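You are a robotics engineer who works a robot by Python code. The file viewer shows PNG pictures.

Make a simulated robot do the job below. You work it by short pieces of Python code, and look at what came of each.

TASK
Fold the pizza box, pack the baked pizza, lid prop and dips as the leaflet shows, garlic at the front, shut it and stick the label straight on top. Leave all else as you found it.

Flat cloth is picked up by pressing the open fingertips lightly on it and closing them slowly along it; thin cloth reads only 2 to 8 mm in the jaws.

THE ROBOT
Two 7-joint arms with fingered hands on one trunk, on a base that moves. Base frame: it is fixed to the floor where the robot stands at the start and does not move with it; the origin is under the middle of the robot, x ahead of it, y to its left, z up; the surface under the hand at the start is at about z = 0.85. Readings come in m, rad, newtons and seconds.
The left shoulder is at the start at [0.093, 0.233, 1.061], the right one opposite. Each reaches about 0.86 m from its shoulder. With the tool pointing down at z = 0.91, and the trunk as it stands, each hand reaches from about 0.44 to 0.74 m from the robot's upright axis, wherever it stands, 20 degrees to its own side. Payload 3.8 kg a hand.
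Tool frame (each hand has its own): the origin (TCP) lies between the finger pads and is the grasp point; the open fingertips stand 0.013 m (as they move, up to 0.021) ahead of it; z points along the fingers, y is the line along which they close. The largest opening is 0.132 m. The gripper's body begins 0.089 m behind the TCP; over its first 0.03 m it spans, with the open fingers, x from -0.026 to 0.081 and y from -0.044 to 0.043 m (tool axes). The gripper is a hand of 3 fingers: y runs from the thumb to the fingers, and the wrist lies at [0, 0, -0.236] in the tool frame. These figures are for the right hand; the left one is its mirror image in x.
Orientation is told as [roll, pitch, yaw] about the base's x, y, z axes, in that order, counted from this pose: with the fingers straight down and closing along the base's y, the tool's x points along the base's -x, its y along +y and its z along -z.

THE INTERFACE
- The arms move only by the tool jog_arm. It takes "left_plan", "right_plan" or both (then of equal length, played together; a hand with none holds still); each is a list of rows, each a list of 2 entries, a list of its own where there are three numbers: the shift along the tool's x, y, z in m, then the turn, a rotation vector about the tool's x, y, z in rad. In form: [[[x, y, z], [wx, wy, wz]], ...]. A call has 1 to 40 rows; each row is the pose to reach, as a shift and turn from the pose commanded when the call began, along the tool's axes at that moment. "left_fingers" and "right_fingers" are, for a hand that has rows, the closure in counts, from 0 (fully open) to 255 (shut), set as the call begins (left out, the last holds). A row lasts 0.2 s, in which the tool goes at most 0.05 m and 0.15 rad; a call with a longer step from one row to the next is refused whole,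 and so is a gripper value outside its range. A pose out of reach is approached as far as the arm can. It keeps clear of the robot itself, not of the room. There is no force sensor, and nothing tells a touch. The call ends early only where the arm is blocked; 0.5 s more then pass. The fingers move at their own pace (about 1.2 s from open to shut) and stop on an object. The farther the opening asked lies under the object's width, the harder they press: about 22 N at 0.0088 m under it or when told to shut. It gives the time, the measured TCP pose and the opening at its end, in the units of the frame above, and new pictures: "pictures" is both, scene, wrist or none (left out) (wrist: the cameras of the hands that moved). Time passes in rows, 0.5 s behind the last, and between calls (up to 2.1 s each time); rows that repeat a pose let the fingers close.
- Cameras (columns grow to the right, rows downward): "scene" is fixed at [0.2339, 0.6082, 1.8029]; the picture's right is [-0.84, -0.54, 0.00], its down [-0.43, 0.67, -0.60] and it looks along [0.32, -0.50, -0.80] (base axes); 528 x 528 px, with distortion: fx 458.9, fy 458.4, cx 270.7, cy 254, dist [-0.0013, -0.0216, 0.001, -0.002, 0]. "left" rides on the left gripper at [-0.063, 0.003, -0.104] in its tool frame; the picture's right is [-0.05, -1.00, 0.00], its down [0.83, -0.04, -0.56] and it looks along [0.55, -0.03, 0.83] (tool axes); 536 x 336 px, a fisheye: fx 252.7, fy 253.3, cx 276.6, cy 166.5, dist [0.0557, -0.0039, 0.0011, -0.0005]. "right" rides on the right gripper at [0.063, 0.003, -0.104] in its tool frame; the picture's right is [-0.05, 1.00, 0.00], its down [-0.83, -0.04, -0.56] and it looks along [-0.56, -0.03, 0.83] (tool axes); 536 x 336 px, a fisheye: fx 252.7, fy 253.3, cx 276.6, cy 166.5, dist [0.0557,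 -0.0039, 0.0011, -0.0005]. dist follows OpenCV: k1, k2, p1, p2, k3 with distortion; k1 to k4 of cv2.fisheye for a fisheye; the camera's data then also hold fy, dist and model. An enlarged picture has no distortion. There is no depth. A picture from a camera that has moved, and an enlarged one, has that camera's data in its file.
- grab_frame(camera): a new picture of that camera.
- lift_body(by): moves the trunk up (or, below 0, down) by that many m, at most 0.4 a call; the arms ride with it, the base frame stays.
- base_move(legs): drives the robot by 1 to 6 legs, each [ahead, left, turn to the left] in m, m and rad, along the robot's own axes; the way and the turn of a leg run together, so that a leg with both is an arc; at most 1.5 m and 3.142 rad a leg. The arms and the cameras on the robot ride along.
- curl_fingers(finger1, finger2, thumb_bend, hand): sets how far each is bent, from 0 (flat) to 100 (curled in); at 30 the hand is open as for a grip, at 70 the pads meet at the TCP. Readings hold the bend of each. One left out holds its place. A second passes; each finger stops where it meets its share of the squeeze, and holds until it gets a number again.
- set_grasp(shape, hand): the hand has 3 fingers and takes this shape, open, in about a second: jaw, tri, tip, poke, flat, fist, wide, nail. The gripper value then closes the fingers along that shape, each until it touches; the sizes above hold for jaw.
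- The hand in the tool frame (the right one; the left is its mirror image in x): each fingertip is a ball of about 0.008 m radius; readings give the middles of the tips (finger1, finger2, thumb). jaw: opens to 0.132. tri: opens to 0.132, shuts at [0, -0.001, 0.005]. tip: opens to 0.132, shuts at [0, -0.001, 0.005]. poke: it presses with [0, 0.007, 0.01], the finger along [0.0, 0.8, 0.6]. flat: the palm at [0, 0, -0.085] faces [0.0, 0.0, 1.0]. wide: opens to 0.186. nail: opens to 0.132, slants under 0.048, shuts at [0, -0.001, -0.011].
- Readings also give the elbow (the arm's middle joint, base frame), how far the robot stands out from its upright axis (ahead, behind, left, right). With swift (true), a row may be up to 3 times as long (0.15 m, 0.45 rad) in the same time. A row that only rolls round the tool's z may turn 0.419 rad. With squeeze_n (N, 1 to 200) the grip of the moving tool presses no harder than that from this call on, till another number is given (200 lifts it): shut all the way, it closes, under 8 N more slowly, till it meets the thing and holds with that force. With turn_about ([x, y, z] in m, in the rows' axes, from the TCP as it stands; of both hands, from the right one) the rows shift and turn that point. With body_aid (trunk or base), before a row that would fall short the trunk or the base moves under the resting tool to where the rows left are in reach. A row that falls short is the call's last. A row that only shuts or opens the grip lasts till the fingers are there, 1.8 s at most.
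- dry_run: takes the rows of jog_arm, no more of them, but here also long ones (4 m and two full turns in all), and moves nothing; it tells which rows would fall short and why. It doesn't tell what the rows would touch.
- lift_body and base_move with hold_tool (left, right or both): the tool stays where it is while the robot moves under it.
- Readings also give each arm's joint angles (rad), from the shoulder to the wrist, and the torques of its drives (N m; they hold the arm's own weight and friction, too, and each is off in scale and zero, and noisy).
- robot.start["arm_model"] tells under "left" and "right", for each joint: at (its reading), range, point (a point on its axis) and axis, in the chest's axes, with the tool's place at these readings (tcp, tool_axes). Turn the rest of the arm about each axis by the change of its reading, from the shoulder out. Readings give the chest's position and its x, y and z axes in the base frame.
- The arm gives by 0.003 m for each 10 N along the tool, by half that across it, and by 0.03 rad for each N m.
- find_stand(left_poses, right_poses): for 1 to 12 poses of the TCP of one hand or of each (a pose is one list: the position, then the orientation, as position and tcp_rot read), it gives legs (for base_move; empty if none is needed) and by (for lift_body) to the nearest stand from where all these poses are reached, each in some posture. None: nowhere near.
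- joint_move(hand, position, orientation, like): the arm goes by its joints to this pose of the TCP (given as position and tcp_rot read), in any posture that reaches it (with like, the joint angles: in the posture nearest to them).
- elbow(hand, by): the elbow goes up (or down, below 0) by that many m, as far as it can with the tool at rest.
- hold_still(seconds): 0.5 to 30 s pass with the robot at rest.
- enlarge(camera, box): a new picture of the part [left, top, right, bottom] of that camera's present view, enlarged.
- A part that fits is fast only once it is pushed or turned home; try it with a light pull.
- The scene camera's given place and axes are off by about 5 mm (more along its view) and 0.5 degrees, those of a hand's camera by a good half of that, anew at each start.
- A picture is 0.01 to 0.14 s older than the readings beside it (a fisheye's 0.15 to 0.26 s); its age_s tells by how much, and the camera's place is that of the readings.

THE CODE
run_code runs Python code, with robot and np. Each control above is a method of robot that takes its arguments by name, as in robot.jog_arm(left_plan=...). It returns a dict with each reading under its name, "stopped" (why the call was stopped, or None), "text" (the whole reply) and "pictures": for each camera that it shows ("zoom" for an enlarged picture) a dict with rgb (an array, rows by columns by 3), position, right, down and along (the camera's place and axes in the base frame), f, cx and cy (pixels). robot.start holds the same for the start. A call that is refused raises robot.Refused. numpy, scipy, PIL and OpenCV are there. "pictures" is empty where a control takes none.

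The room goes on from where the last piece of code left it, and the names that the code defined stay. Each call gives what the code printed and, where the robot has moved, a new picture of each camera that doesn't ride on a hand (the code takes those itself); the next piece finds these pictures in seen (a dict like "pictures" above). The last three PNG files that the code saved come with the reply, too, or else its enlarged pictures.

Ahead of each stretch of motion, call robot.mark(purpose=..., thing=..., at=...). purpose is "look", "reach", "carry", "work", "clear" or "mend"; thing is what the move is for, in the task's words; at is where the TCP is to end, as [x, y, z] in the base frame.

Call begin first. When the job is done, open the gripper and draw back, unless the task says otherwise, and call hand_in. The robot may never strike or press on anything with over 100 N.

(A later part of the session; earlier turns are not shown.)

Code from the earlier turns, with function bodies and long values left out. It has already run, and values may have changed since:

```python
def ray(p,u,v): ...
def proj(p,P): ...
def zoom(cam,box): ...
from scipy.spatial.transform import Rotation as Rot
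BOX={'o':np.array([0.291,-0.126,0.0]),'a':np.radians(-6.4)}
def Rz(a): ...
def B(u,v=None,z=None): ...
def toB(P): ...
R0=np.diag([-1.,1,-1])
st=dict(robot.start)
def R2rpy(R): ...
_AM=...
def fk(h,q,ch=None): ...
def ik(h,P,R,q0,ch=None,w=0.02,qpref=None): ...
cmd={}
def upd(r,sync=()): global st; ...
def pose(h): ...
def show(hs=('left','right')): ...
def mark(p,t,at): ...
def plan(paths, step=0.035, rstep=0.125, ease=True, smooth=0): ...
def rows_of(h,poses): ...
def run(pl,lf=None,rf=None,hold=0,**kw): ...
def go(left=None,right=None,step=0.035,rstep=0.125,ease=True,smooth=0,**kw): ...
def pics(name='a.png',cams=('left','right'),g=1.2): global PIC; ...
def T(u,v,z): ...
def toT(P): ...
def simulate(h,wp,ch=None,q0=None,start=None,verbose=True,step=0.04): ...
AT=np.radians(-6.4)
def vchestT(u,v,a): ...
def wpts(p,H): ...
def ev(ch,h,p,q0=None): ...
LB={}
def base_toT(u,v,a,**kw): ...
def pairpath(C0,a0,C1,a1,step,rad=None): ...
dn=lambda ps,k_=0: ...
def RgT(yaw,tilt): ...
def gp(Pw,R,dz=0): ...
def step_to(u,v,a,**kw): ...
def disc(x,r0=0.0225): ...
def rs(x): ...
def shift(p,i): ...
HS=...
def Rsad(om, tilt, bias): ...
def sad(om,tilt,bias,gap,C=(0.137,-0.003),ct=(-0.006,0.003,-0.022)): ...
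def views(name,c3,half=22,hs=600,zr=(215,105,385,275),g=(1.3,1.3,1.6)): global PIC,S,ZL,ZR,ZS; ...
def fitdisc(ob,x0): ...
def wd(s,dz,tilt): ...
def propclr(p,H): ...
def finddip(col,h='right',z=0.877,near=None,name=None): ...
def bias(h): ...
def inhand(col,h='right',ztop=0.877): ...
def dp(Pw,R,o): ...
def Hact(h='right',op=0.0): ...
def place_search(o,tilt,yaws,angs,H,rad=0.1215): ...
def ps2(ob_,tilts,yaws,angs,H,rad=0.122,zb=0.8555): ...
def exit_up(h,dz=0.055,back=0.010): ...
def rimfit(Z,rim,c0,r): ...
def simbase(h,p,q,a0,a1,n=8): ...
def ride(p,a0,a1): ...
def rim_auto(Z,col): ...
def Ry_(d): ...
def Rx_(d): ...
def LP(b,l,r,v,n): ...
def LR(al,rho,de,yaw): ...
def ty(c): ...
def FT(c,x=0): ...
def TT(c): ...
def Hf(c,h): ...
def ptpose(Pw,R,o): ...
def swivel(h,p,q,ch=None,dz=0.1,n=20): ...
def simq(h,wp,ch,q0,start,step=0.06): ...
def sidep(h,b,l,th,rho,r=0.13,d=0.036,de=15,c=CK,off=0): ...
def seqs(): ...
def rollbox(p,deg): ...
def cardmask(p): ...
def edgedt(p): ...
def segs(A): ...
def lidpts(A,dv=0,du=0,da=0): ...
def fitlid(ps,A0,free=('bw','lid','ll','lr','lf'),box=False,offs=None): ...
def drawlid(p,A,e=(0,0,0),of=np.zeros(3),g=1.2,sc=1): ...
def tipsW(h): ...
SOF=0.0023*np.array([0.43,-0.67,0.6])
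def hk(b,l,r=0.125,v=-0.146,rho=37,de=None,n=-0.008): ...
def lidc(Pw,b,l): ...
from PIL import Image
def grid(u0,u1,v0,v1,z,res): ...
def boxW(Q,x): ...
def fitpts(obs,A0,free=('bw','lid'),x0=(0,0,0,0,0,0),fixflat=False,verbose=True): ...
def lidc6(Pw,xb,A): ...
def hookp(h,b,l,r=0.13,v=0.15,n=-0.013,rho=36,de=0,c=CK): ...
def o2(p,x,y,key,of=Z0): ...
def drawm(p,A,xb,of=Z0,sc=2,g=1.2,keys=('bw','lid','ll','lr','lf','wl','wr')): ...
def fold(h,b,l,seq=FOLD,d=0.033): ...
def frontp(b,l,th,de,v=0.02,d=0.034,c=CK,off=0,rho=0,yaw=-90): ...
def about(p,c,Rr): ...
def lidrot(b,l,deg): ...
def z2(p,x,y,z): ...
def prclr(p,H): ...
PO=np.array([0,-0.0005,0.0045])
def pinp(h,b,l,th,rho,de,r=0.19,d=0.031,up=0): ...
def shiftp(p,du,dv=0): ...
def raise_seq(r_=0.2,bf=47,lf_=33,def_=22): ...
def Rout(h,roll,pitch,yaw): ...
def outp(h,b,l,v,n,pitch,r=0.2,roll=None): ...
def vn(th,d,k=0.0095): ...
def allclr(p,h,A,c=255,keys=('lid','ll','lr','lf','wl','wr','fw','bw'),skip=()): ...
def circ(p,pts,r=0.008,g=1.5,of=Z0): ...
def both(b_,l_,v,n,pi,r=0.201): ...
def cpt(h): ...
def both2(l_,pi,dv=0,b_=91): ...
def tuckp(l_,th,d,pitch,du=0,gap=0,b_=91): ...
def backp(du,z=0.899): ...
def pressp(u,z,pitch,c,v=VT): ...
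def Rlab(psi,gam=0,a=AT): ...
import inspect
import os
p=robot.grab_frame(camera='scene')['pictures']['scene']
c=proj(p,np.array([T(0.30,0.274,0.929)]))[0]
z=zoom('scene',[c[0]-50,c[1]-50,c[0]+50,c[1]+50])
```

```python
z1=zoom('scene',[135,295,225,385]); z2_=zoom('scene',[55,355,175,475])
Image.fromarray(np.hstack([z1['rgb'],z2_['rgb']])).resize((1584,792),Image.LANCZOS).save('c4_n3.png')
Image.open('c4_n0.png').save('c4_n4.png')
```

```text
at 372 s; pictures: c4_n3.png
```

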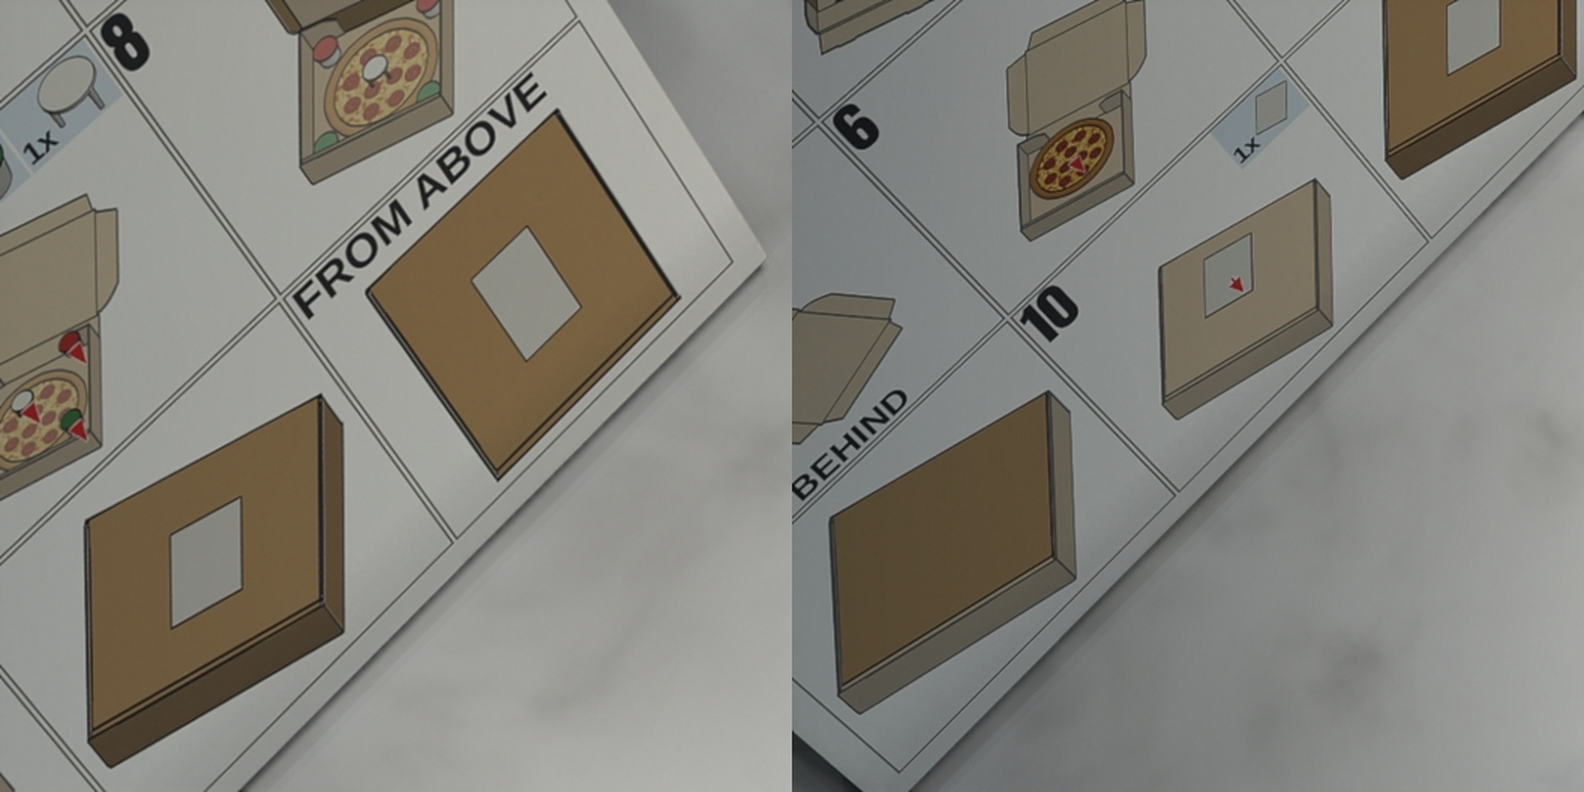

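```python
def RlabU(psi,gam=0,a=AT,up=False):
    R=Rlab(psi,gam,a); return R@Rz(np.pi) if up else R
print(PO, BOX)
rng=_AM['left']['rng']
def sols(h,p,ch=None,n=40,seed=0):
    rs=np.random.RandomState(seed); out=[]
    for i in range(n):
        q0=np.array([2.2,0.6,-1.4,1.3,0,0,0])+rs.uniform(-1,1,7)*[0.5,0.4,0.6,0.5,2.8,1.5,2.9]
        q,e,er,pts=ik(h,*p,q0,ch,0.005)
        if e<1e-3 and er<0.01:
            m=_AM[h]['rng']; out.append((q,np.min(np.minimum(q-m[:,0],m[:,1]-q)),toT(pts[3])))
    return out
for up in (False,True):
  for psi in (0,-25):
    for gam in (0,18):
        R=RlabU(psi,gam,AT,up); p=ptpose(T(0.257,0.274,0.929),R,PO)
        S_=sols('left',p,n=24)
        S_=[s for s in S_ if s[2][2]>1.0]
        S_.sort(key=lambda s:-s[1])
        print('up',up,'psi',psi,'gam',gam,len(S_))
        for s in S_[:3]: print('    ',s[0].round(2),round(s[1],2),s[2].round(2))
```

```text
[ 0.     -0.0005  0.0045] {'o': array([ 0.18391985, -0.06033313,  0.        ]), 'a': np.float64(-0.2352427906731597)}
up False psi 0 gam 0 3
     [ 2.09  0.9  -1.94  1.55 -0.04 -1.24  2.19] 0.62 [-0.11  0.49  1.09]
     [ 2.14  0.89 -2.01  1.54 -0.01 -1.24  2.23] 0.55 [-0.11  0.49  1.1 ]
     [ 2.24  0.83 -2.18  1.54  0.05 -1.24  2.35] 0.38 [-0.11  0.47  1.12]
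up False psi 0 gam 18 11
     [ 1.88  0.99 -1.38  1.56  0.28 -1.14  1.59] 0.87 [-0.12  0.53  1.05]
     [ 1.81  0.97 -1.29  1.56  0.25 -1.15  1.53] 0.86 [-0.12  0.53  1.03]
     [ 1.8   0.97 -1.26  1.56  0.25 -1.15  1.52] 0.85 [-0.12  0.53  1.03]
up False psi -25 gam 0 8
     [ 1.62  1.14 -1.3   1.56 -0.51 -0.59  2.05] 0.95 [-0.15  0.6   1.01]
     [ 1.64  1.14 -1.32  1.56 -0.51 -0.59  2.07] 0.94 [-0.15  0.6   1.01]
     [ 1.86  1.15 -1.67  1.56 -0.56 -0.68  2.32] 0.68 [-0.14  0.58  1.06]
up False psi -25 gam 18 14
     [ 1.6   1.14 -1.06  1.56  0.4  -0.54  1.28] 0.95 [-0.15  0.6   1.01]
     [ 1.63  1.15 -1.11  1.56  0.38 -0.53  1.32] 0.95 [-0.15  0.6   1.02]
     [ 1.71  1.18 -1.24  1.57  0.32 -0.51  1.46] 0.95 [-0.15  0.6   1.04]
up True psi 0 gam 0 10
     [ 1.91  0.94 -1.66  1.55 -0.13 -1.23 -1.13] 0.78 [-0.11  0.52  1.05]
     [ 1.95  0.94 -1.71  1.55 -0.12 -1.23 -1.1 ] 0.78 [-0.11  0.51  1.05]
     [ 1.96  0.93 -1.73  1.55 -0.11 -1.23 -1.09] 0.78 [-0.11  0.51  1.06]
up True psi 0 gam 18 13
     [ 1.99  1.   -1.56  1.56  0.32 -1.11 -1.43] 0.9 [-0.12  0.53  1.08]
     [ 2.06  0.99 -1.66  1.56  0.34 -1.09 -1.37] 0.9 [-0.12  0.52  1.09]
     [ 1.82  0.98 -1.3   1.56  0.25 -1.15 -1.6 ] 0.86 [-0.12  0.53  1.03]
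up True psi -25 gam 0 14
     [ 1.66  1.14 -1.37  1.56 -0.53 -0.6  -1.04] 0.96 [-0.15  0.59  1.02]
     [ 1.68  1.15 -1.4   1.56 -0.53 -0.61 -1.02] 0.96 [-0.14  0.59  1.02]
     [ 1.82  1.15 -1.6   1.56 -0.56 -0.67 -0.87] 0.96 [-0.14  0.59  1.05]
up True psi -25 gam 18 20
     [ 1.69  1.17 -1.21  1.57  0.33 -0.51 -1.72] 0.95 [-0.15  0.6   1.03]
     [ 1.7   1.17 -1.22  1.57  0.33 -0.51 -1.71] 0.95 [-0.15  0.6   1.03]
     [ 1.7   1.18 -1.22  1.57  0.33 -0.51 -1.7 ] 0.95 [-0.15  0.6   1.03]
at 372 s; pictures: none, as the robot has not moved
```

```python
print(HS[48:].round(3))
for up in (False,True):
    for gam in (14,16,18,20,22):
        R=RlabU(0,gam,BOX['a'],up); g=np.radians(gam); L=0.104
        Pw=B(0.136+0.0575-L*np.cos(g),0,0.907+L*np.sin(g)); p=ptpose(Pw,R,PO)
        out=[]
        for c in (255,235):
            H=Hf(c,'left'); W=wpts(p,H); Q=toB(W); msk=Q[:,0]>-0.02
            out.append(round(float((Q[msk,2]-H[msk,3]).min()-0.907),4))
        q,e,er,pts=ik('left',*p,np.array([1.9,1.0,-1.4,1.56,0.3,-1.2,-1.4 if up else 1.6]),None,0.005)
        print(up,gam,toB(Pw).round(3),out,q.round(2),round(e,4),toT(pts[3]).round(2))
```

```text
[[-0.028 -0.046 -0.138  0.   ]
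 [-0.028 -0.046 -0.125  0.   ]
 [-0.028 -0.046 -0.112  0.   ]
 ...
 [-0.028  0.015 -0.135  0.   ]
 [-0.028  0.015 -0.115  0.   ]
 [-0.028  0.015 -0.095  0.   ]]
False 14 [ 0.093 -0.     0.932] [-0.013, -0.0155] [ 1.99  0.37 -1.44  1.92  0.19 -1.98  1.8 ] 0.0 [-0.12  0.33  1.03]
False 16 [0.094 0.    0.936] [-0.0075, -0.01] [ 2.01  0.38 -1.42  1.92  0.25 -1.97  1.8 ] 0.0 [-0.12  0.34  1.03]
False 18 [0.095 0.    0.939] [-0.0021, -0.0045] [ 2.03  0.39 -1.4   1.91  0.3  -1.95  1.79] 0.0 [-0.12  0.34  1.04]
False 20 [ 0.096 -0.     0.943] [0.0034, 0.001] [ 2.05  0.4  -1.38  1.91  0.36 -1.94  1.79] 0.0 [-0.11  0.34  1.05]
False 22 [ 0.097 -0.     0.946] [0.0088, 0.0065] [ 2.06  0.41 -1.37  1.9   0.41 -1.92  1.78] 0.0 [-0.11  0.34  1.05]
True 14 [ 0.093 -0.     0.932] [-0.0081, -0.0106] [ 2.03  0.38 -1.48  1.92  0.24 -1.97 -1.29] 0.0 [-0.12  0.33  1.04]
True 16 [0.094 0.    0.936] [-0.0026, -0.005] [ 2.05  0.39 -1.46  1.92  0.29 -1.95 -1.3 ] 0.0 [-0.12  0.33  1.04]
True 18 [0.095 0.    0.939] [0.0029, 0.0006] [ 2.07  0.4  -1.44  1.91  0.34 -1.94 -1.3 ] 0.0 [-0.12  0.34  1.05]
True 20 [ 0.096 -0.     0.943] [0.0084, 0.0061] [ 2.08  0.41 -1.42  1.91  0.4  -1.92 -1.31] 0.0 [-0.12  0.34  1.06]
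True 22 [ 0.097 -0.     0.946] [0.0139, 0.0116] [ 2.1   0.42 -1.4   1.9   0.45 -1.91 -1.31] 0.0 [-0.11  0.34  1.07]
at 372 s; pictures: none, as the robot has not moved
```

```python
def Rl2(psi,gam,a,up): return RlabU(psi,gam,a,up)
for up in (False,True):
  for psi in (0,-12,-20):
    for g0 in (0,6,10):
        R=RlabU(psi,g0,AT,up); p=ptpose(T(0.256,0.275,0.929),R,PO)
        out=[]
        for c in (255,215):
            H=Hf(c,'left'); W=wpts(p,H); out.append(round(float((W[:,2]-H[:,3]).min()-0.85),4))
        q,e,er,pts=ik('left',*p,np.array([1.95,1.0,-1.6,1.56,0.0,-1.0,-1.2 if up else 1.9]),None,0.005)
        s=f'{up} psi{psi} g{g0} table {out} q {q.round(2)} elb {toT(pts[3]).round(2)}'
        if g0==10:
            gam=21; R=RlabU(psi,gam,BOX['a'],up); g=np.radians(gam); L=0.104
            p=ptpose(B(0.136+0.0575-L*np.cos(g),0,0.907+L*np.sin(g)),R,PO); H=Hf(245,'left'); Q=toB(wpts(p,H)); msk=Q[:,0]>-0.02
            q2,e,er,pts=ik('left',*p,q,None,0.005); s+=f'\n      place clr {(Q[msk,2]-H[msk,3]).min()-0.907:.4f} q {q2.round(2)}'
        print(s)
z=zoom('scene',[240,235,285,290]); Image.fromarray(z['rgb']).resize((z['rgb'].shape[1]*2,z['rgb'].shape[0]*2),Image.LANCZOS).save('c4_n5.png'); ZL=z; print(z['rgb'].shape)
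print(SOF)
```

```text
False psi0 g0 table [0.0282, 0.0228] q [ 1.89  0.95 -1.62  1.56 -0.15 -1.22  1.98] elb [-0.11  0.52  1.04]
False psi0 g6 table [0.0334, 0.0281] q [ 1.93  0.97 -1.61  1.58  0.01 -1.18  1.9 ] elb [-0.11  0.52  1.06]
False psi0 g10 table [0.037, 0.0319] q [ 1.96  0.98 -1.61  1.58  0.11 -1.15  1.85] elb [-0.11  0.53  1.06]
      place clr 0.0049 q [ 2.14  0.42 -1.46  1.91  0.48 -1.89  1.89]
False psi-12 g0 table [0.0282, 0.0228] q [ 1.85  1.07 -1.6   1.6  -0.3  -0.97  2.05] elb [-0.13  0.56  1.04]
False psi-12 g6 table [0.0333, 0.028] q [ 1.89  1.09 -1.6   1.62 -0.12 -0.91  1.97] elb [-0.13  0.56  1.06]
False psi-12 g10 table [0.0369, 0.0317] q [ 1.93  1.1  -1.61  1.63 -0.   -0.88  1.91] elb [-0.13  0.56  1.07]
      place clr 0.0046 q [ 2.15  0.58 -1.51  2.06  0.41 -1.67  1.92]
False psi-20 g0 table [0.0282, 0.0228] q [ 1.8   1.13 -1.56  1.59 -0.43 -0.77  2.14] elb [-0.14  0.58  1.04]
False psi-20 g6 table [0.0331, 0.0278] q [ 1.85  1.15 -1.56  1.61 -0.24 -0.71  2.03] elb [-0.14  0.58  1.05]
False psi-20 g10 table [0.0365, 0.0314] q [ 1.89  1.17 -1.58  1.61 -0.11 -0.67  1.97] elb [-0.14  0.58  1.07]
      place clr 0.0039 q [ 2.13  0.68 -1.53  2.13  0.34 -1.5   1.92]
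True psi0 g0 table [0.0325, 0.0272] q [ 1.89  0.95 -1.63  1.55 -0.14 -1.23 -1.15] elb [-0.11  0.52  1.04]
True psi0 g6 table [0.0379, 0.0328] q [ 1.94  0.97 -1.62  1.58  0.01 -1.18 -1.23] elb [-0.11  0.52  1.06]
True psi0 g10 table [0.0418, 0.0368] q [ 1.97  0.98 -1.62  1.58  0.11 -1.15 -1.28] elb [-0.11  0.53  1.07]
      place clr 0.0100 q [ 2.15  0.42 -1.47  1.91  0.48 -1.88 -1.25]
True psi-12 g0 table [0.0325, 0.0272] q [ 1.85  1.07 -1.62  1.6  -0.3  -0.97 -1.08] elb [-0.13  0.56  1.05]
True psi-12 g6 table [0.0376, 0.0324] q [ 1.9   1.09 -1.62  1.62 -0.13 -0.91 -1.16] elb [-0.13  0.56  1.06]
True psi-12 g10 table [0.0411, 0.0361] q [ 1.94  1.1  -1.62  1.63 -0.   -0.88 -1.22] elb [-0.13  0.56  1.07]
      place clr 0.0087 q [ 2.16  0.58 -1.52  2.06  0.42 -1.67 -1.21]
True psi-20 g0 table [0.0325, 0.0272] q [ 1.81  1.13 -1.58  1.59 -0.44 -0.78 -0.99] elb [-0.14  0.58  1.04]
True psi-20 g6 table [0.0372, 0.0321] q [ 1.86  1.15 -1.58  1.61 -0.25 -0.71 -1.09] elb [-0.14  0.58  1.06]
True psi-20 g10 table [0.0405, 0.0355] q [ 1.9   1.17 -1.6   1.61 -0.11 -0.67 -1.16] elb [-0.14  0.58  1.07]
      place clr 0.0074 q [ 2.14  0.68 -1.54  2.13  0.35 -1.5  -1.21]
(528, 528, 3)
[ 0.000989 -0.001541  0.00138 ]
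at 372 s; pictures: c4_n5.png
```

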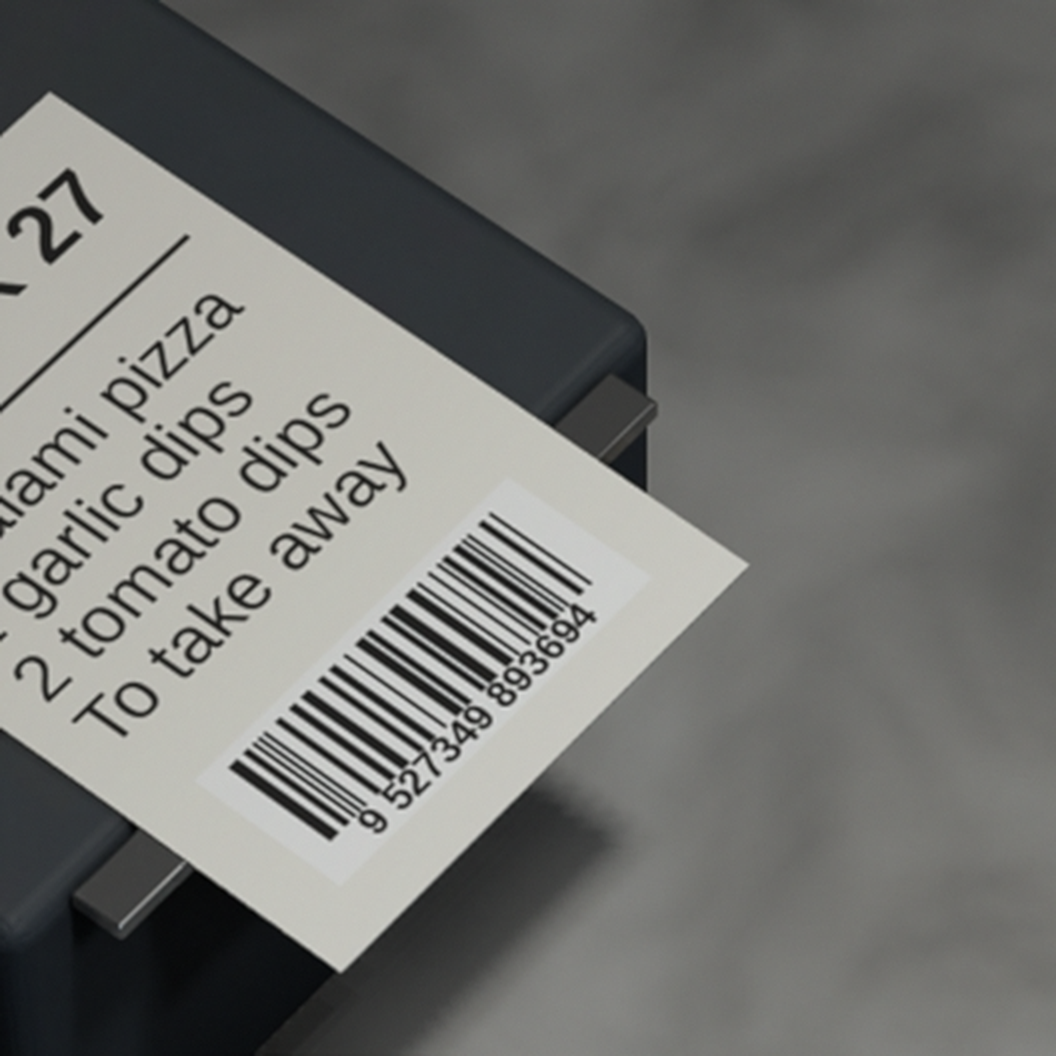

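```python
for nm,(x,y) in dict(fr=(50,92),nr=(750,565),nl=(341,973)).items(): print(nm,z2(ZL,x,y,0.929))
for nm,(x,y) in dict(barR=(657,405),barL=(122,930),barRb=(612,372),barLb=(74,897)).items(): print(nm,z2(ZL,x,y,0.9265),z2(ZL,x,y,0.922))
UP=True; PSI=-8
# lift pose and pre-grasp pose
pl0=cmd['left']; plift=(pl0[0]+np.array([0,0,0.075]),pl0[1])
ql=simulate('left',[plift],verbose=True)
for pre in [(0.17,0.285,0.97),(0.19,0.283,0.95)]:
  for g in (4,15):
    R=RlabU(PSI,g,AT,UP); ppre=(T(*pre),R)
    qp,e,er,pts=ik('left',*ppre,np.array([2.0,0.95,-1.62,1.6,-0.1,-1.0,-1.15]),None,0.005); print(pre,g,qp.round(2),round(e,4))
    for t in np.linspace(0,1,9):
        q=ql*(1-t)+qp*t; P,Rr,pts,_=fk('left',q); H=Hf(200,'left'); W=wpts((P,Rr),H)
        print('   ',toT(P).round(3),'low',round((W[:,2]-H[:,3]).min(),3),'z',(Rz(-AT)@Rr[:,2]).round(2),'wr',toT(pts[5]).round(2),'elb',toT(pts[3]).round(2))
```

```text
fr [0.365 0.235 0.929]
nr [0.249 0.236 0.929]
nl [0.25  0.312 0.929]
barR [0.275 0.223 0.926] [0.277 0.22  0.922]
barL [0.275 0.323 0.926] [0.277 0.321 0.922]
barRb [0.282 0.223 0.926] [0.285 0.22  0.922]
barLb [0.282 0.323 0.926] [0.284 0.321 0.922]
   0 [ 2.54  0.6  -1.48  1.6  -1.31  1.52 -1.57] elbT [-0.15  0.37  1.22] wrT [-0.16  0.07  1.21] e 0.0 0.0
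left min vT 0.071 err 0.0 margin 0.43 elb zmin 1.2
(0.17, 0.285, 0.97) 4 [ 1.99  1.21 -1.66  2.   -0.05 -1.25 -1.2 ] 0.0
    [-0.103  0.064  0.984] low 0.967 z [ 0.22 -0.03 -0.97] wr [-0.16  0.07  1.21] elb [-0.15  0.37  1.22]
    [-0.13   0.022  0.965] low 0.948 z [-0.01 -0.32 -0.95] wr [-0.13  0.1   1.19] elb [-0.13  0.4   1.2 ]
    [-0.142 -0.015  0.975] low 0.951 z [-0.16 -0.59 -0.79] wr [-0.1   0.13  1.16] elb [-0.13  0.42  1.18]
    [-0.126 -0.039  1.004] low 0.974 z [-0.17 -0.82 -0.54] wr [-0.09  0.16  1.13] elb [-0.12  0.45  1.16]
    [-0.077 -0.04   1.035] low 0.999 z [-0.02 -0.96 -0.28] wr [-0.07  0.19  1.1 ] elb [-0.12  0.48  1.15]
    [-0.003 -0.009  1.053] low 1.003 z [ 0.25 -0.97 -0.08] wr [-0.06  0.22  1.07] elb [-0.12  0.51  1.13]
    [0.078 0.058 1.047] low 0.991 z [ 0.57 -0.82  0.02] wr [-0.06  0.25  1.04] elb [-0.12  0.53  1.12]
    [0.142 0.159 1.016] low 0.961 z [ 0.85 -0.53  0.01] wr [-0.06  0.28  1.01] elb [-0.13  0.56  1.1 ]
    [0.17  0.285 0.97 ] low 0.92 z [ 0.99 -0.14 -0.07] wr [-0.06  0.32  0.99] elb [-0.14  0.59  1.09]
(0.17, 0.285, 0.97) 15 [ 2.1   1.24 -1.66  1.99  0.25 -1.15 -1.31] 0.0
    [-0.103  0.064  0.984] low 0.967 z [ 0.22 -0.03 -0.97] wr [-0.16  0.07  1.21] elb [-0.15  0.37  1.22]
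    [-0.136  0.025  0.97 ] low 0.953 z [-0.03 -0.31 -0.95] wr [-0.13  0.1   1.19] elb [-0.14  0.4   1.2 ]
    [-0.153 -0.011  0.987] low 0.962 z [-0.2  -0.58 -0.79] wr [-0.11  0.13  1.17] elb [-0.13  0.42  1.19]
    [-0.138 -0.036  1.023] low 0.993 z [-0.21 -0.82 -0.54] wr [-0.09  0.16  1.15] elb [-0.12  0.45  1.18]
    [-0.086 -0.038  1.059] low 1.022 z [-0.05 -0.96 -0.28] wr [-0.07  0.19  1.13] elb [-0.12  0.48  1.16]
    [-0.007 -0.008  1.077] low 1.028 z [ 0.23 -0.97 -0.1 ] wr [-0.06  0.22  1.1 ] elb [-0.12  0.51  1.15]
    [0.078 0.059 1.067] low 1.014 z [ 0.57 -0.82 -0.05] wr [-0.06  0.25  1.08] elb [-0.13  0.54  1.14]
    [0.145 0.16  1.027] low 0.979 z [ 0.84 -0.53 -0.11] wr [-0.05  0.29  1.05] elb [-0.14  0.56  1.13]
    [0.17  0.285 0.97 ] low 0.93 z [ 0.96 -0.14 -0.26] wr [-0.06  0.32  1.03] elb [-0.15  0.59  1.12]
(0.19, 0.283, 0.95) 4 [ 1.96  1.16 -1.67  1.9  -0.1  -1.2  -1.17] 0.0
    [-0.103  0.064  0.984] low 0.967 z [ 0.22 -0.03 -0.97] wr [-0.16  0.07  1.21] elb [-0.15  0.37  1.22]
    [-0.126  0.022  0.963] low 0.946 z [-0.01 -0.31 -0.95] wr [-0.13  0.1   1.19] elb [-0.13  0.39  1.2 ]
    [-0.135 -0.016  0.97 ] low 0.946 z [-0.15 -0.59 -0.8 ] wr [-0.1   0.12  1.16] elb [-0.12  0.42  1.18]
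    [-0.115 -0.041  0.995] low 0.965 z [-0.16 -0.82 -0.56] wr [-0.08  0.15  1.13] elb [-0.12  0.45  1.16]
    [-0.063 -0.043  1.022] low 0.986 z [-0.01 -0.95 -0.3 ] wr [-0.06  0.18  1.09] elb [-0.11  0.47  1.14]
    [ 0.013 -0.013  1.037] low 0.988 z [ 0.26 -0.96 -0.11] wr [-0.05  0.21  1.06] elb [-0.11  0.5   1.12]
    [0.095 0.055 1.028] low 0.973 z [ 0.58 -0.82 -0.  ] wr [-0.04  0.25  1.03] elb [-0.12  0.53  1.11]
    [0.16  0.156 0.996] low 0.942 z [ 0.85 -0.53 -0.  ] wr [-0.04  0.28  1.  ] elb [-0.13  0.55  1.09]
    [0.19  0.283 0.95 ] low 0.9 z [ 0.99 -0.14 -0.07] wr [-0.04  0.32  0.97] elb [-0.14  0.58  1.08]
(0.19, 0.283, 0.95) 15 [ 2.06  1.19 -1.67  1.9   0.21 -1.1  -1.28] 0.0
    [-0.103  0.064  0.984] low 0.967 z [ 0.22 -0.03 -0.97] wr [-0.16  0.07  1.21] elb [-0.15  0.37  1.22]
    [-0.133  0.025  0.968] low 0.951 z [-0.03 -0.3  -0.95] wr [-0.13  0.1   1.19] elb [-0.14  0.4   1.2 ]
    [-0.146 -0.012  0.981] low 0.957 z [-0.19 -0.58 -0.8 ] wr [-0.1   0.12  1.17] elb [-0.13  0.42  1.19]
    [-0.127 -0.037  1.013] low 0.983 z [-0.2  -0.81 -0.56] wr [-0.08  0.15  1.14] elb [-0.12  0.45  1.17]
    [-0.073 -0.041  1.045] low 1.008 z [-0.05 -0.95 -0.31] wr [-0.06  0.18  1.12] elb [-0.12  0.48  1.16]
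    [ 0.008 -0.011  1.06 ] low 1.012 z [ 0.24 -0.96 -0.13] wr [-0.05  0.22  1.09] elb [-0.12  0.5   1.14]
    [0.094 0.055 1.047] low 0.996 z [ 0.57 -0.82 -0.07] wr [-0.04  0.25  1.06] elb [-0.12  0.53  1.13]
    [0.162 0.157 1.007] low 0.96 z [ 0.84 -0.53 -0.13] wr [-0.04  0.28  1.04] elb [-0.13  0.55  1.12]
    [0.19  0.283 0.95 ] low 0.91 z [ 0.96 -0.14 -0.26] wr [-0.04  0.32  1.01] elb [-0.14  0.58  1.11]
at 372 s; pictures: none, as the robot has not moved
```

```python
def armcloud(h,q,c):
    P,Rr,pts,_=fk(h,q); H=Hf(c,h); W=wpts((P,Rr),H); out=[np.c_[W,H[:,3]]]
    for a,b,r in ((pts[3],pts[5],0.055),(pts[5],P-Rr[:,2]*0.138,0.045)):
        out.append(np.array([[*(a*(1-t)+b*t),r] for t in np.linspace(0,1,8)]))
    return np.vstack(out)
def cdist(A,Bc):
    d=np.linalg.norm(A[:,None,:3]-Bc[None,:,:3],axis=2)-A[:,None,3]-Bc[None,:,3]; return d.min()
pr0=cmd['right']
prw=(B(0.22,-0.10,1.0),pr0[1])
wr=[(pr0[0]+Rz(BOX['a'])@np.array([0.012,0,0.012]),pr0[1]),(pr0[0]+Rz(BOX['a'])@np.array([0.008,-0.02,0.055]),pr0[1]),prw]
qr=simulate('right',wr); CR=armcloud('right',qr,255)
ppre=(T(0.175,0.285,0.955),RlabU(PSI,8,AT,UP))
for S0 in [(-0.05,0.16,0.99),(-0.02,0.21,0.995),(0.0,0.25,1.0)]:
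    ps=(T(*S0),Rz(BOX['a'])@Ry_(-22)@Rz(-np.pi/2)@R0)
    wl=[(pl0[0]+np.array([0,0,0.02]),pl0[1]),(pl0[0]+np.array([0,0.01,0.055]),pl0[1]),ps]
    ql=simulate('left',wl,verbose=False); print(ql.round(2))
    qp,e,er,pts=ik('left',*ppre,np.array([2.05,1.1,-1.62,1.6,-0.1,-1.0,-1.15]),None,0.005); print(qp.round(2))
    for t in np.linspace(0,1,7):
        q=ql*(1-t)+qp*t; P,Rr,pts,_=fk('left',q); CL=armcloud('left',q,130)
        print('   ',toT(P).round(3),'low',round((CL[:,2]-CL[:,3]).min(),3),'d',round(cdist(CL,CR),3))
print(Rot.from_matrix(pl0[1]@(Rz(BOX['a'])@Ry_(-13)@Rz(-np.pi/2)@R0).T).as_rotvec())
```

```text
0 [ 2.3   0.46 -1.74  0.54 -1.27  1.27 -1.06] elbT [-0.19 -0.04  1.13] wrT [0.1  0.04 1.14] e 0.0 0.0
   1 [ 2.36  0.52 -1.73  0.55 -1.26  1.33 -1.09] elbT [-0.19 -0.05  1.15] wrT [0.1  0.02 1.18] e 0.0 0.0
   2 [ 2.48  1.   -1.77  1.23 -1.3   1.31 -0.9 ] elbT [-0.26 -0.19  1.2 ] wrT [ 0.01 -0.06  1.22] e 0.0 0.0
right min vT -0.188 err 0.0 margin 0.49 elb zmin 1.13
left min vT 0.071 err 0.0 margin 0.44 elb zmin 1.19
[ 2.52  0.91 -1.52  1.88 -1.46  1.47 -1.6 ]
[ 2.01  1.2  -1.68  1.98  0.02 -1.2  -1.21]
    [-0.05  0.16  0.99] low 0.963 d 0.143
    [-0.101  0.092  0.96 ] low 0.944 d 0.132
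    [-0.118  0.035  0.984] low 0.951 d 0.113
    [-0.072  0.012  1.028] low 0.983 d 0.091
    [0.024 0.043 1.048] low 0.989 d 0.049
    [0.125 0.139 1.021] low 0.958 d 0.15
    [0.175 0.285 0.955] low 0.9 d 0.27
left min vT 0.071 err 0.0 margin 0.45 elb zmin 1.19
[ 2.49  1.06 -1.53  1.9  -1.47  1.46 -1.73]
[ 2.01  1.2  -1.68  1.98  0.02 -1.2  -1.21]
    [-0.02   0.21   0.995] low 0.968 d 0.166
    [-0.069  0.129  0.966] low 0.951 d 0.143
    [-0.086  0.065  0.989] low 0.958 d 0.123
    [-0.046  0.038  1.031] low 0.988 d 0.092
    [0.04  0.065 1.05 ] low 0.99 d 0.064
    [0.131 0.152 1.021] low 0.958 d 0.164
    [0.175 0.285 0.955] low 0.9 d 0.27
left min vT 0.071 err 0.0 margin 0.45 elb zmin 1.19
[ 2.47  1.16 -1.52  1.9  -1.47  1.46 -1.83]
[ 2.01  1.2  -1.68  1.98  0.02 -1.2  -1.21]
    [-0.    0.25  1.  ] low 0.973 d 0.197
    [-0.044  0.159  0.973] low 0.956 d 0.16
    [-0.061  0.089  0.995] low 0.966 d 0.139
    [-0.026  0.059  1.035] low 0.993 d 0.096
    [0.053 0.082 1.051] low 0.993 d 0.08
    [0.135 0.162 1.022] low 0.959 d 0.174
    [0.175 0.285 0.955] low 0.9 d 0.27
[0. 0. 0.]
at 372 s; pictures: none, as the robot has not moved
```

```python
prw=(B(0.22,-0.13,1.0),pr0[1])
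wr=[(pr0[0]+Rz(BOX['a'])@np.array([0.012,0,0.012]),pr0[1]),(pr0[0]+Rz(BOX['a'])@np.array([0.008,-0.02,0.055]),pr0[1]),prw]
ps=(T(-0.01,0.23,1.0),Rz(BOX['a'])@Ry_(-22)@Rz(-np.pi/2)@R0)
wl=[(pl0[0]+np.array([0,0,0.02]),pl0[1]),(pl0[0]+np.array([0,0.012,0.058]),pl0[1]),ps]
mark('clear','pizza box lid',ps[0])
r=go(left=wl,right=wr,step=[0.014,0.025,0.04],smooth=0.8)
show(); print(toT(st['right_elbow']).round(3))
pics('c4_n6.png',['left','right'])
z=zoom('scene',[315,200,475,360]); Image.fromarray(z['rgb']).resize((1056,1056),Image.LANCZOS).save('c4_n7.png'); ZB=z
```

```text
left tcp [0.082  0.188  1.0007] err mm [ 0.8 -0.1  0.7] rot [ 0.001  0.002 -0.004] w 0.0649 elb [-0.1   0.47  1.21] q [ 2.49  1.11 -1.52  1.89 -1.47  1.47 -1.79]
   tips [[0.1224, 0.1759, 1.0113], [0.1211, 0.2, 1.0107], [0.0444, 0.1882, 0.9819]] tool [[-0.012, 0.0415, 0.0052], [0.0121, 0.0399, 0.0053], [0.0, -0.0419, 0.0034]] bend [50.0, 51.0, 51.0]
right tcp [ 0.2174 -0.1311  1.0017] err mm [-2.6 -1.1  1.7] rot [ 0.001 -0.002  0.001] w 0.0001 elb [-0.13 -0.28  1.2 ] q [ 2.48  1.07 -1.78  1.25 -1.29  1.3  -0.96]
   tips [[0.2302, -0.1333, 1.0021], [0.2079, -0.1317, 0.994], [0.2184, -0.1282, 0.9992]] tool [[0.0121, 0.0022, 0.004], [-0.0116, 0.0006, 0.004], [0.0001, -0.0029, 0.0027]] bend [72.0, 73.0, 71.0]
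[-0.274 -0.206  1.205]
at 375 s; pictures: scene, c4_n6.png, c4_n7.png
```

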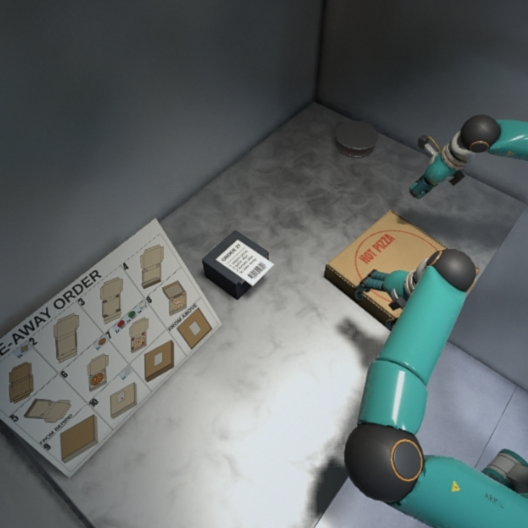

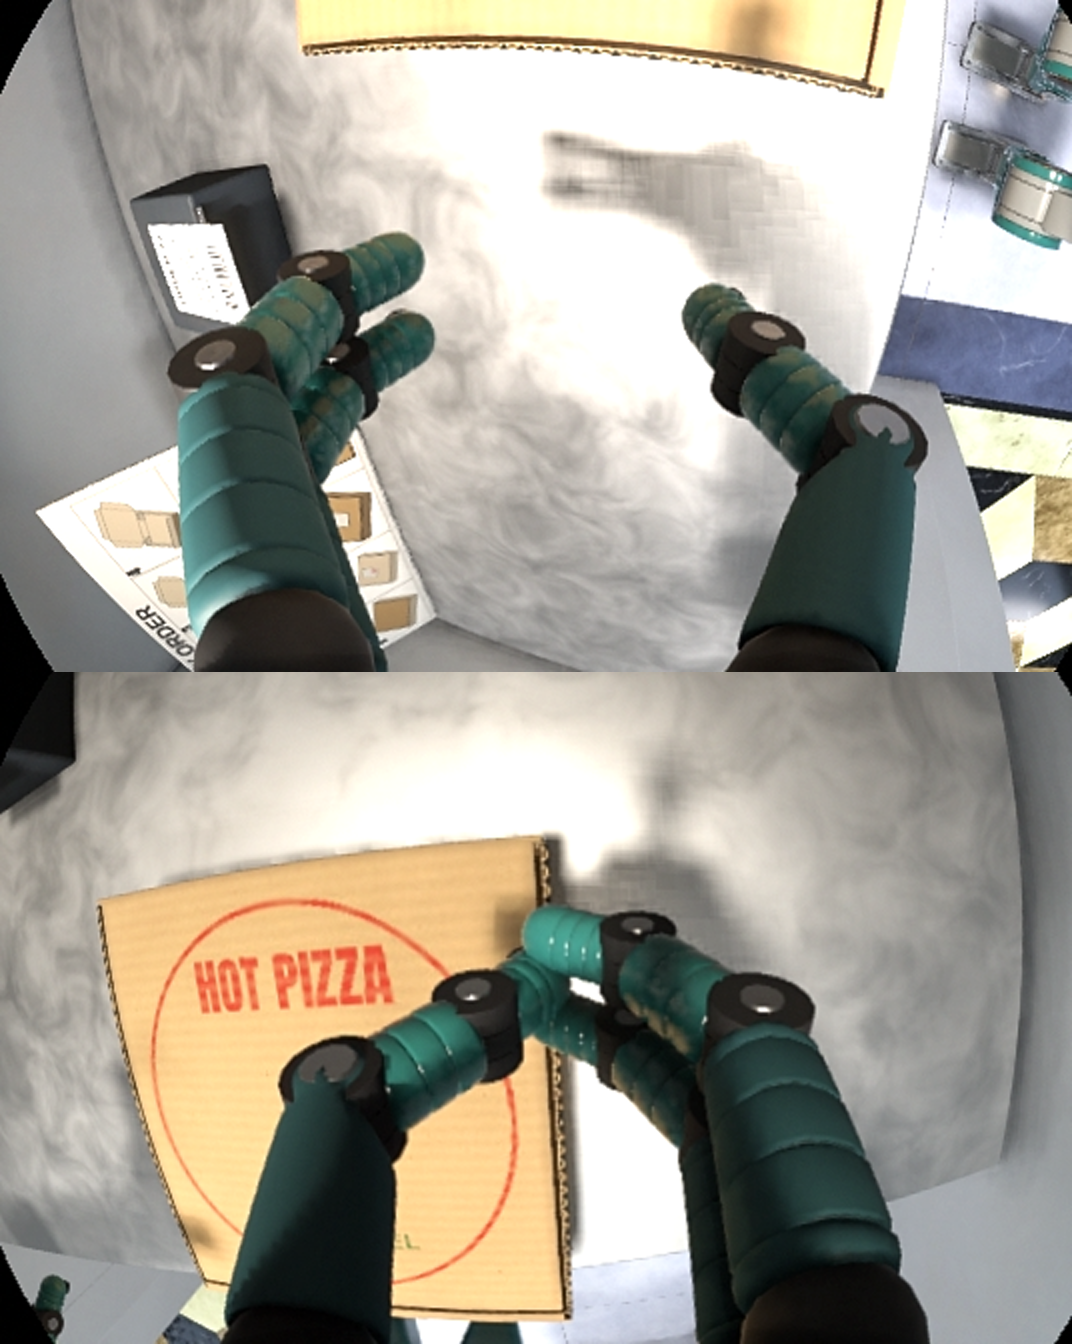

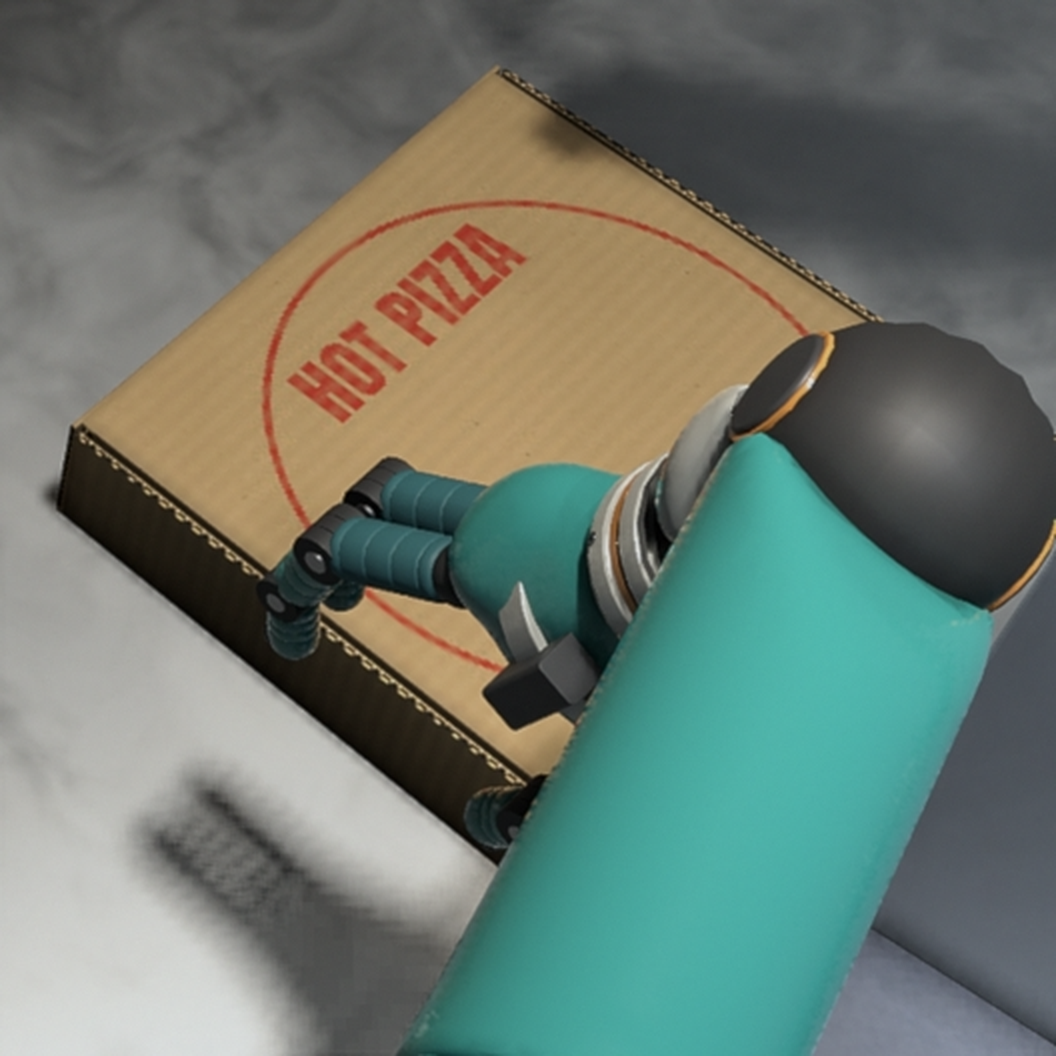

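```python
zl=zoom('left',[55,85,145,175]); Image.fromarray(zl['rgb']).resize((zl['rgb'].shape[1]*2,zl['rgb'].shape[0]*2),Image.LANCZOS).save('c4_n8.png'); print(zl['rgb'].shape)
for k,P in dict(fr=T(0.365,0.235,0.929),nr=T(0.249,0.236,0.929),nl=T(0.25,0.312,0.929),fl=T(0.366,0.311,0.929)).items(): print(k,proj(zl,np.array([P]))*2)
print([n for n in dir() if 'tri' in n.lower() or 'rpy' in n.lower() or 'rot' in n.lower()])
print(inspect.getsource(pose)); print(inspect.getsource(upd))
```

```text
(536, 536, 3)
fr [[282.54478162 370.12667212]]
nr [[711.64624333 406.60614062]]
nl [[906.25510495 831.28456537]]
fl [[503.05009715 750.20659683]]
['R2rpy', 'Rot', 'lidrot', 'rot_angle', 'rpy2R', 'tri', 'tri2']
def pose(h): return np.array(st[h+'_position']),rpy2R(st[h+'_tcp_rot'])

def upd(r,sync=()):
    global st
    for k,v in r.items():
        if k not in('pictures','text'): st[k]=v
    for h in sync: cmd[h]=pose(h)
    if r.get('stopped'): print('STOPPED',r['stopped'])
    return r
at 375 s; pictures: c4_n8.png
```

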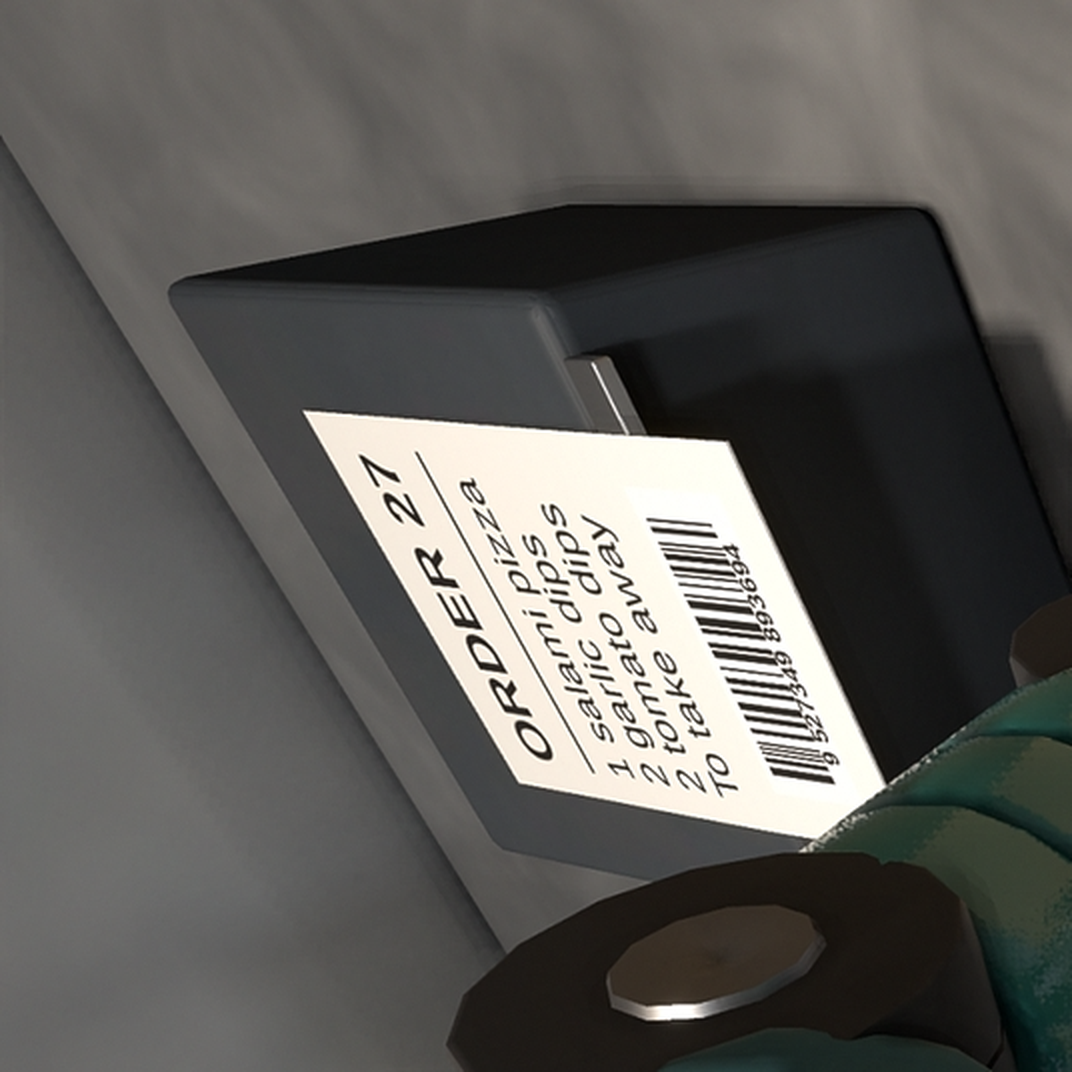

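```python
def tri_(obs):
    A=np.zeros((3,3)); b=np.zeros(3); L=[]
    for p,x,y in obs:
        d=np.ravel(ray(p,x/2-0.25,y/2-0.25)); d=d/np.linalg.norm(d); o=np.array(p['position']); M=np.eye(3)-np.outer(d,d); A+=M; b+=M@o; L.append((M,o))
    X=np.linalg.solve(A,b); return X,[round(float(np.linalg.norm(M@(X-o))),4) for M,o in L]
for nm,a,b in (('fr',(50,92),(302,410)),('nr',(750,565),(728,442))):
    X,res=tri_([(ZL,*a),(zl,*b)]); print(nm,toT(X).round(4),res)
ppre=(T(0.18,0.286,0.95),RlabU(PSI,7,AT,UP))
ql=np.array(st['left_joint angles'])
qp,e,er,pts=ik('left',*ppre,np.array([2.05,1.15,-1.62,1.9,-0.0,-1.2,-1.2]),None,0.005); print(qp.round(2))
CR=armcloud('right',np.array(st['right_joint angles']),255)
print([ (round(cdist(armcloud('left',ql*(1-t)+qp*t,130),CR),3)) for t in np.linspace(0,1,9)])
mark('reach','label',ppre[0])
r=upd(robot.joint_move(hand='left',position=ppre[0].tolist(),orientation=list(map(float,R2rpy(ppre[1]))),like=qp.tolist()),('left',))
print(r['text'][:300]); print(toT(cmd['left'][0]).round(4),Rot.from_matrix(cmd['left'][1].T@ppre[1]).as_rotvec().round(3)); show()
pics('c4_n9.png',['left'])
```

```text
fr [0.3607 0.2395 0.933 ] [0.0022, 0.0022]
nr [0.2467 0.2395 0.9319] [0.0019, 0.0019]
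[ 1.98  1.19 -1.67  1.95 -0.02 -1.2  -1.2 ]
[np.float64(0.209), np.float64(0.183), np.float64(0.164), np.float64(0.145), np.float64(0.117), np.float64(0.094), np.float64(0.144), np.float64(0.237), np.float64(0.303)]
time: 378.6
left_position: [0.5007, 0.1378, 0.9508]
left_tcp_rot: [-1.453, 0.014, 1.318]
left_gripper_width: 0.0649
left_shape: jaw
left_bend: [50.0, 51.0, 51.0]
left_fingertips: [[-0.012, 0.0415, 0.0052], [0.0121, 0.0399, 0.0053], [0.0, -0.0419, 0.0034]]
left_joint angles: [1.943, 1.196, -1.616, 1.
[0.179  0.2855 0.9508] [-0.003 -0.002 -0.003]
left tcp [0.2619 0.2665 0.9508] err mm [0. 0. 0.] rot [0. 0. 0.] w 0.0649 elb [-0.09  0.53  1.08] q [ 1.94  1.2  -1.62  1.96 -0.03 -1.2  -1.23]
   tips [[0.2624, 0.2779, 0.9088], [0.2622, 0.2538, 0.9107], [0.2702, 0.2669, 0.992]] tool [[-0.012, 0.0415, 0.0052], [0.0121, 0.0399, 0.0053], [0.0, -0.0419, 0.0034]] bend [50.0, 51.0, 51.0]
right tcp [ 0.2172 -0.1302  1.0029] err mm [-2.8 -0.2  2.9] rot [0.002 0.001 0.001] w 0.0001 elb [-0.13 -0.28  1.2 ] q [ 2.48  1.07 -1.78  1.24 -1.29  1.31 -0.96]
   tips [[0.23, -0.1324, 1.0033], [0.2077, -0.1308, 0.9952], [0.2182, -0.1273, 1.0004]] tool [[0.0121, 0.0022, 0.004], [-0.0116, 0.0006, 0.004], [0.0001, -0.0029, 0.0027]] bend [72.0, 73.0, 71.0]
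at 379 s; pictures: scene, c4_n9.png
```

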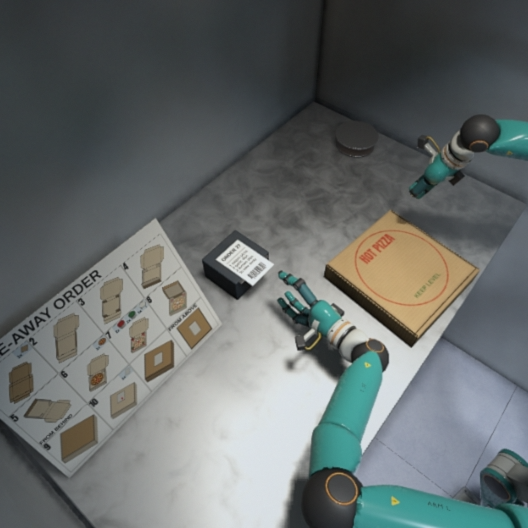

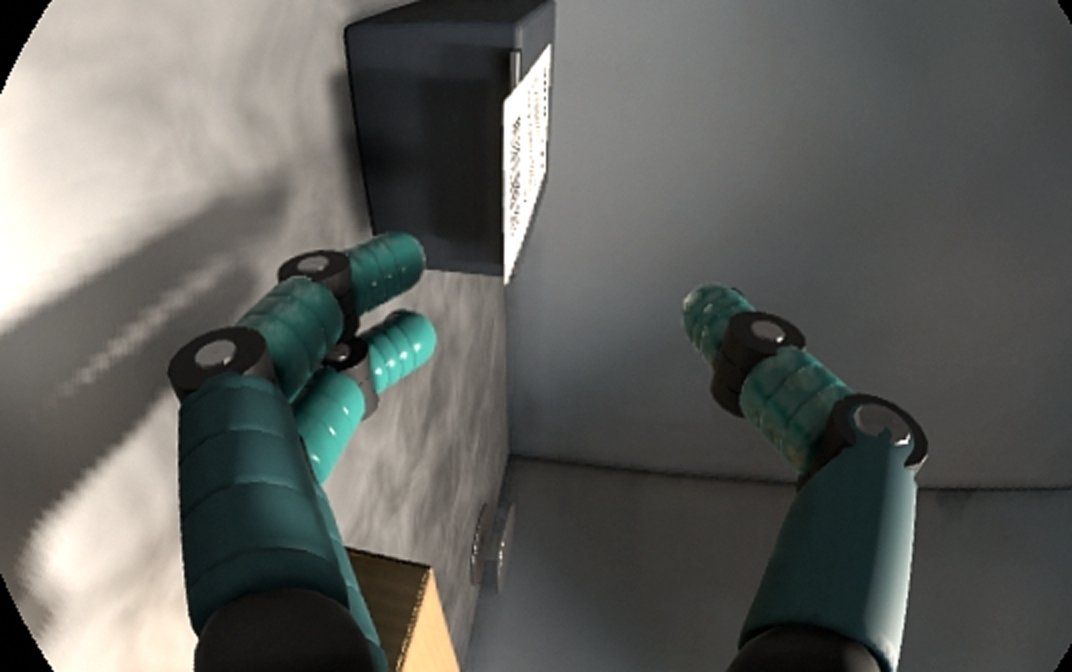

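```python
zl2=zoom('left',[190,12,330,152]); Image.fromarray(zl2['rgb']).resize((1072,1072),Image.LANCZOS).save('c4_n10.png')
ZS=zoom('scene',[228,235,318,325]); im=np.array(Image.fromarray(ZS['rgb']).resize((1056,1056),Image.LANCZOS))
import cv2
for P in tipsW('left'):
    uv=proj(ZS,np.array([P]))[0]*2+0.5; rr=0.008*ZS['f']*2/np.linalg.norm(P-np.array(ZS['position'])); cv2.circle(im,(int(uv[0]),int(uv[1])),int(rr),(255,0,0),1)
Image.fromarray(im).save('c4_n11.png')
ZB=zoom('scene',[318,195,483,360]); Image.fromarray(ZB['rgb']).resize((1056,1056),Image.LANCZOS).save('c4_n12.png')
```

```text
at 379 s; pictures: c4_n10.png, c4_n11.png, c4_n12.png
```

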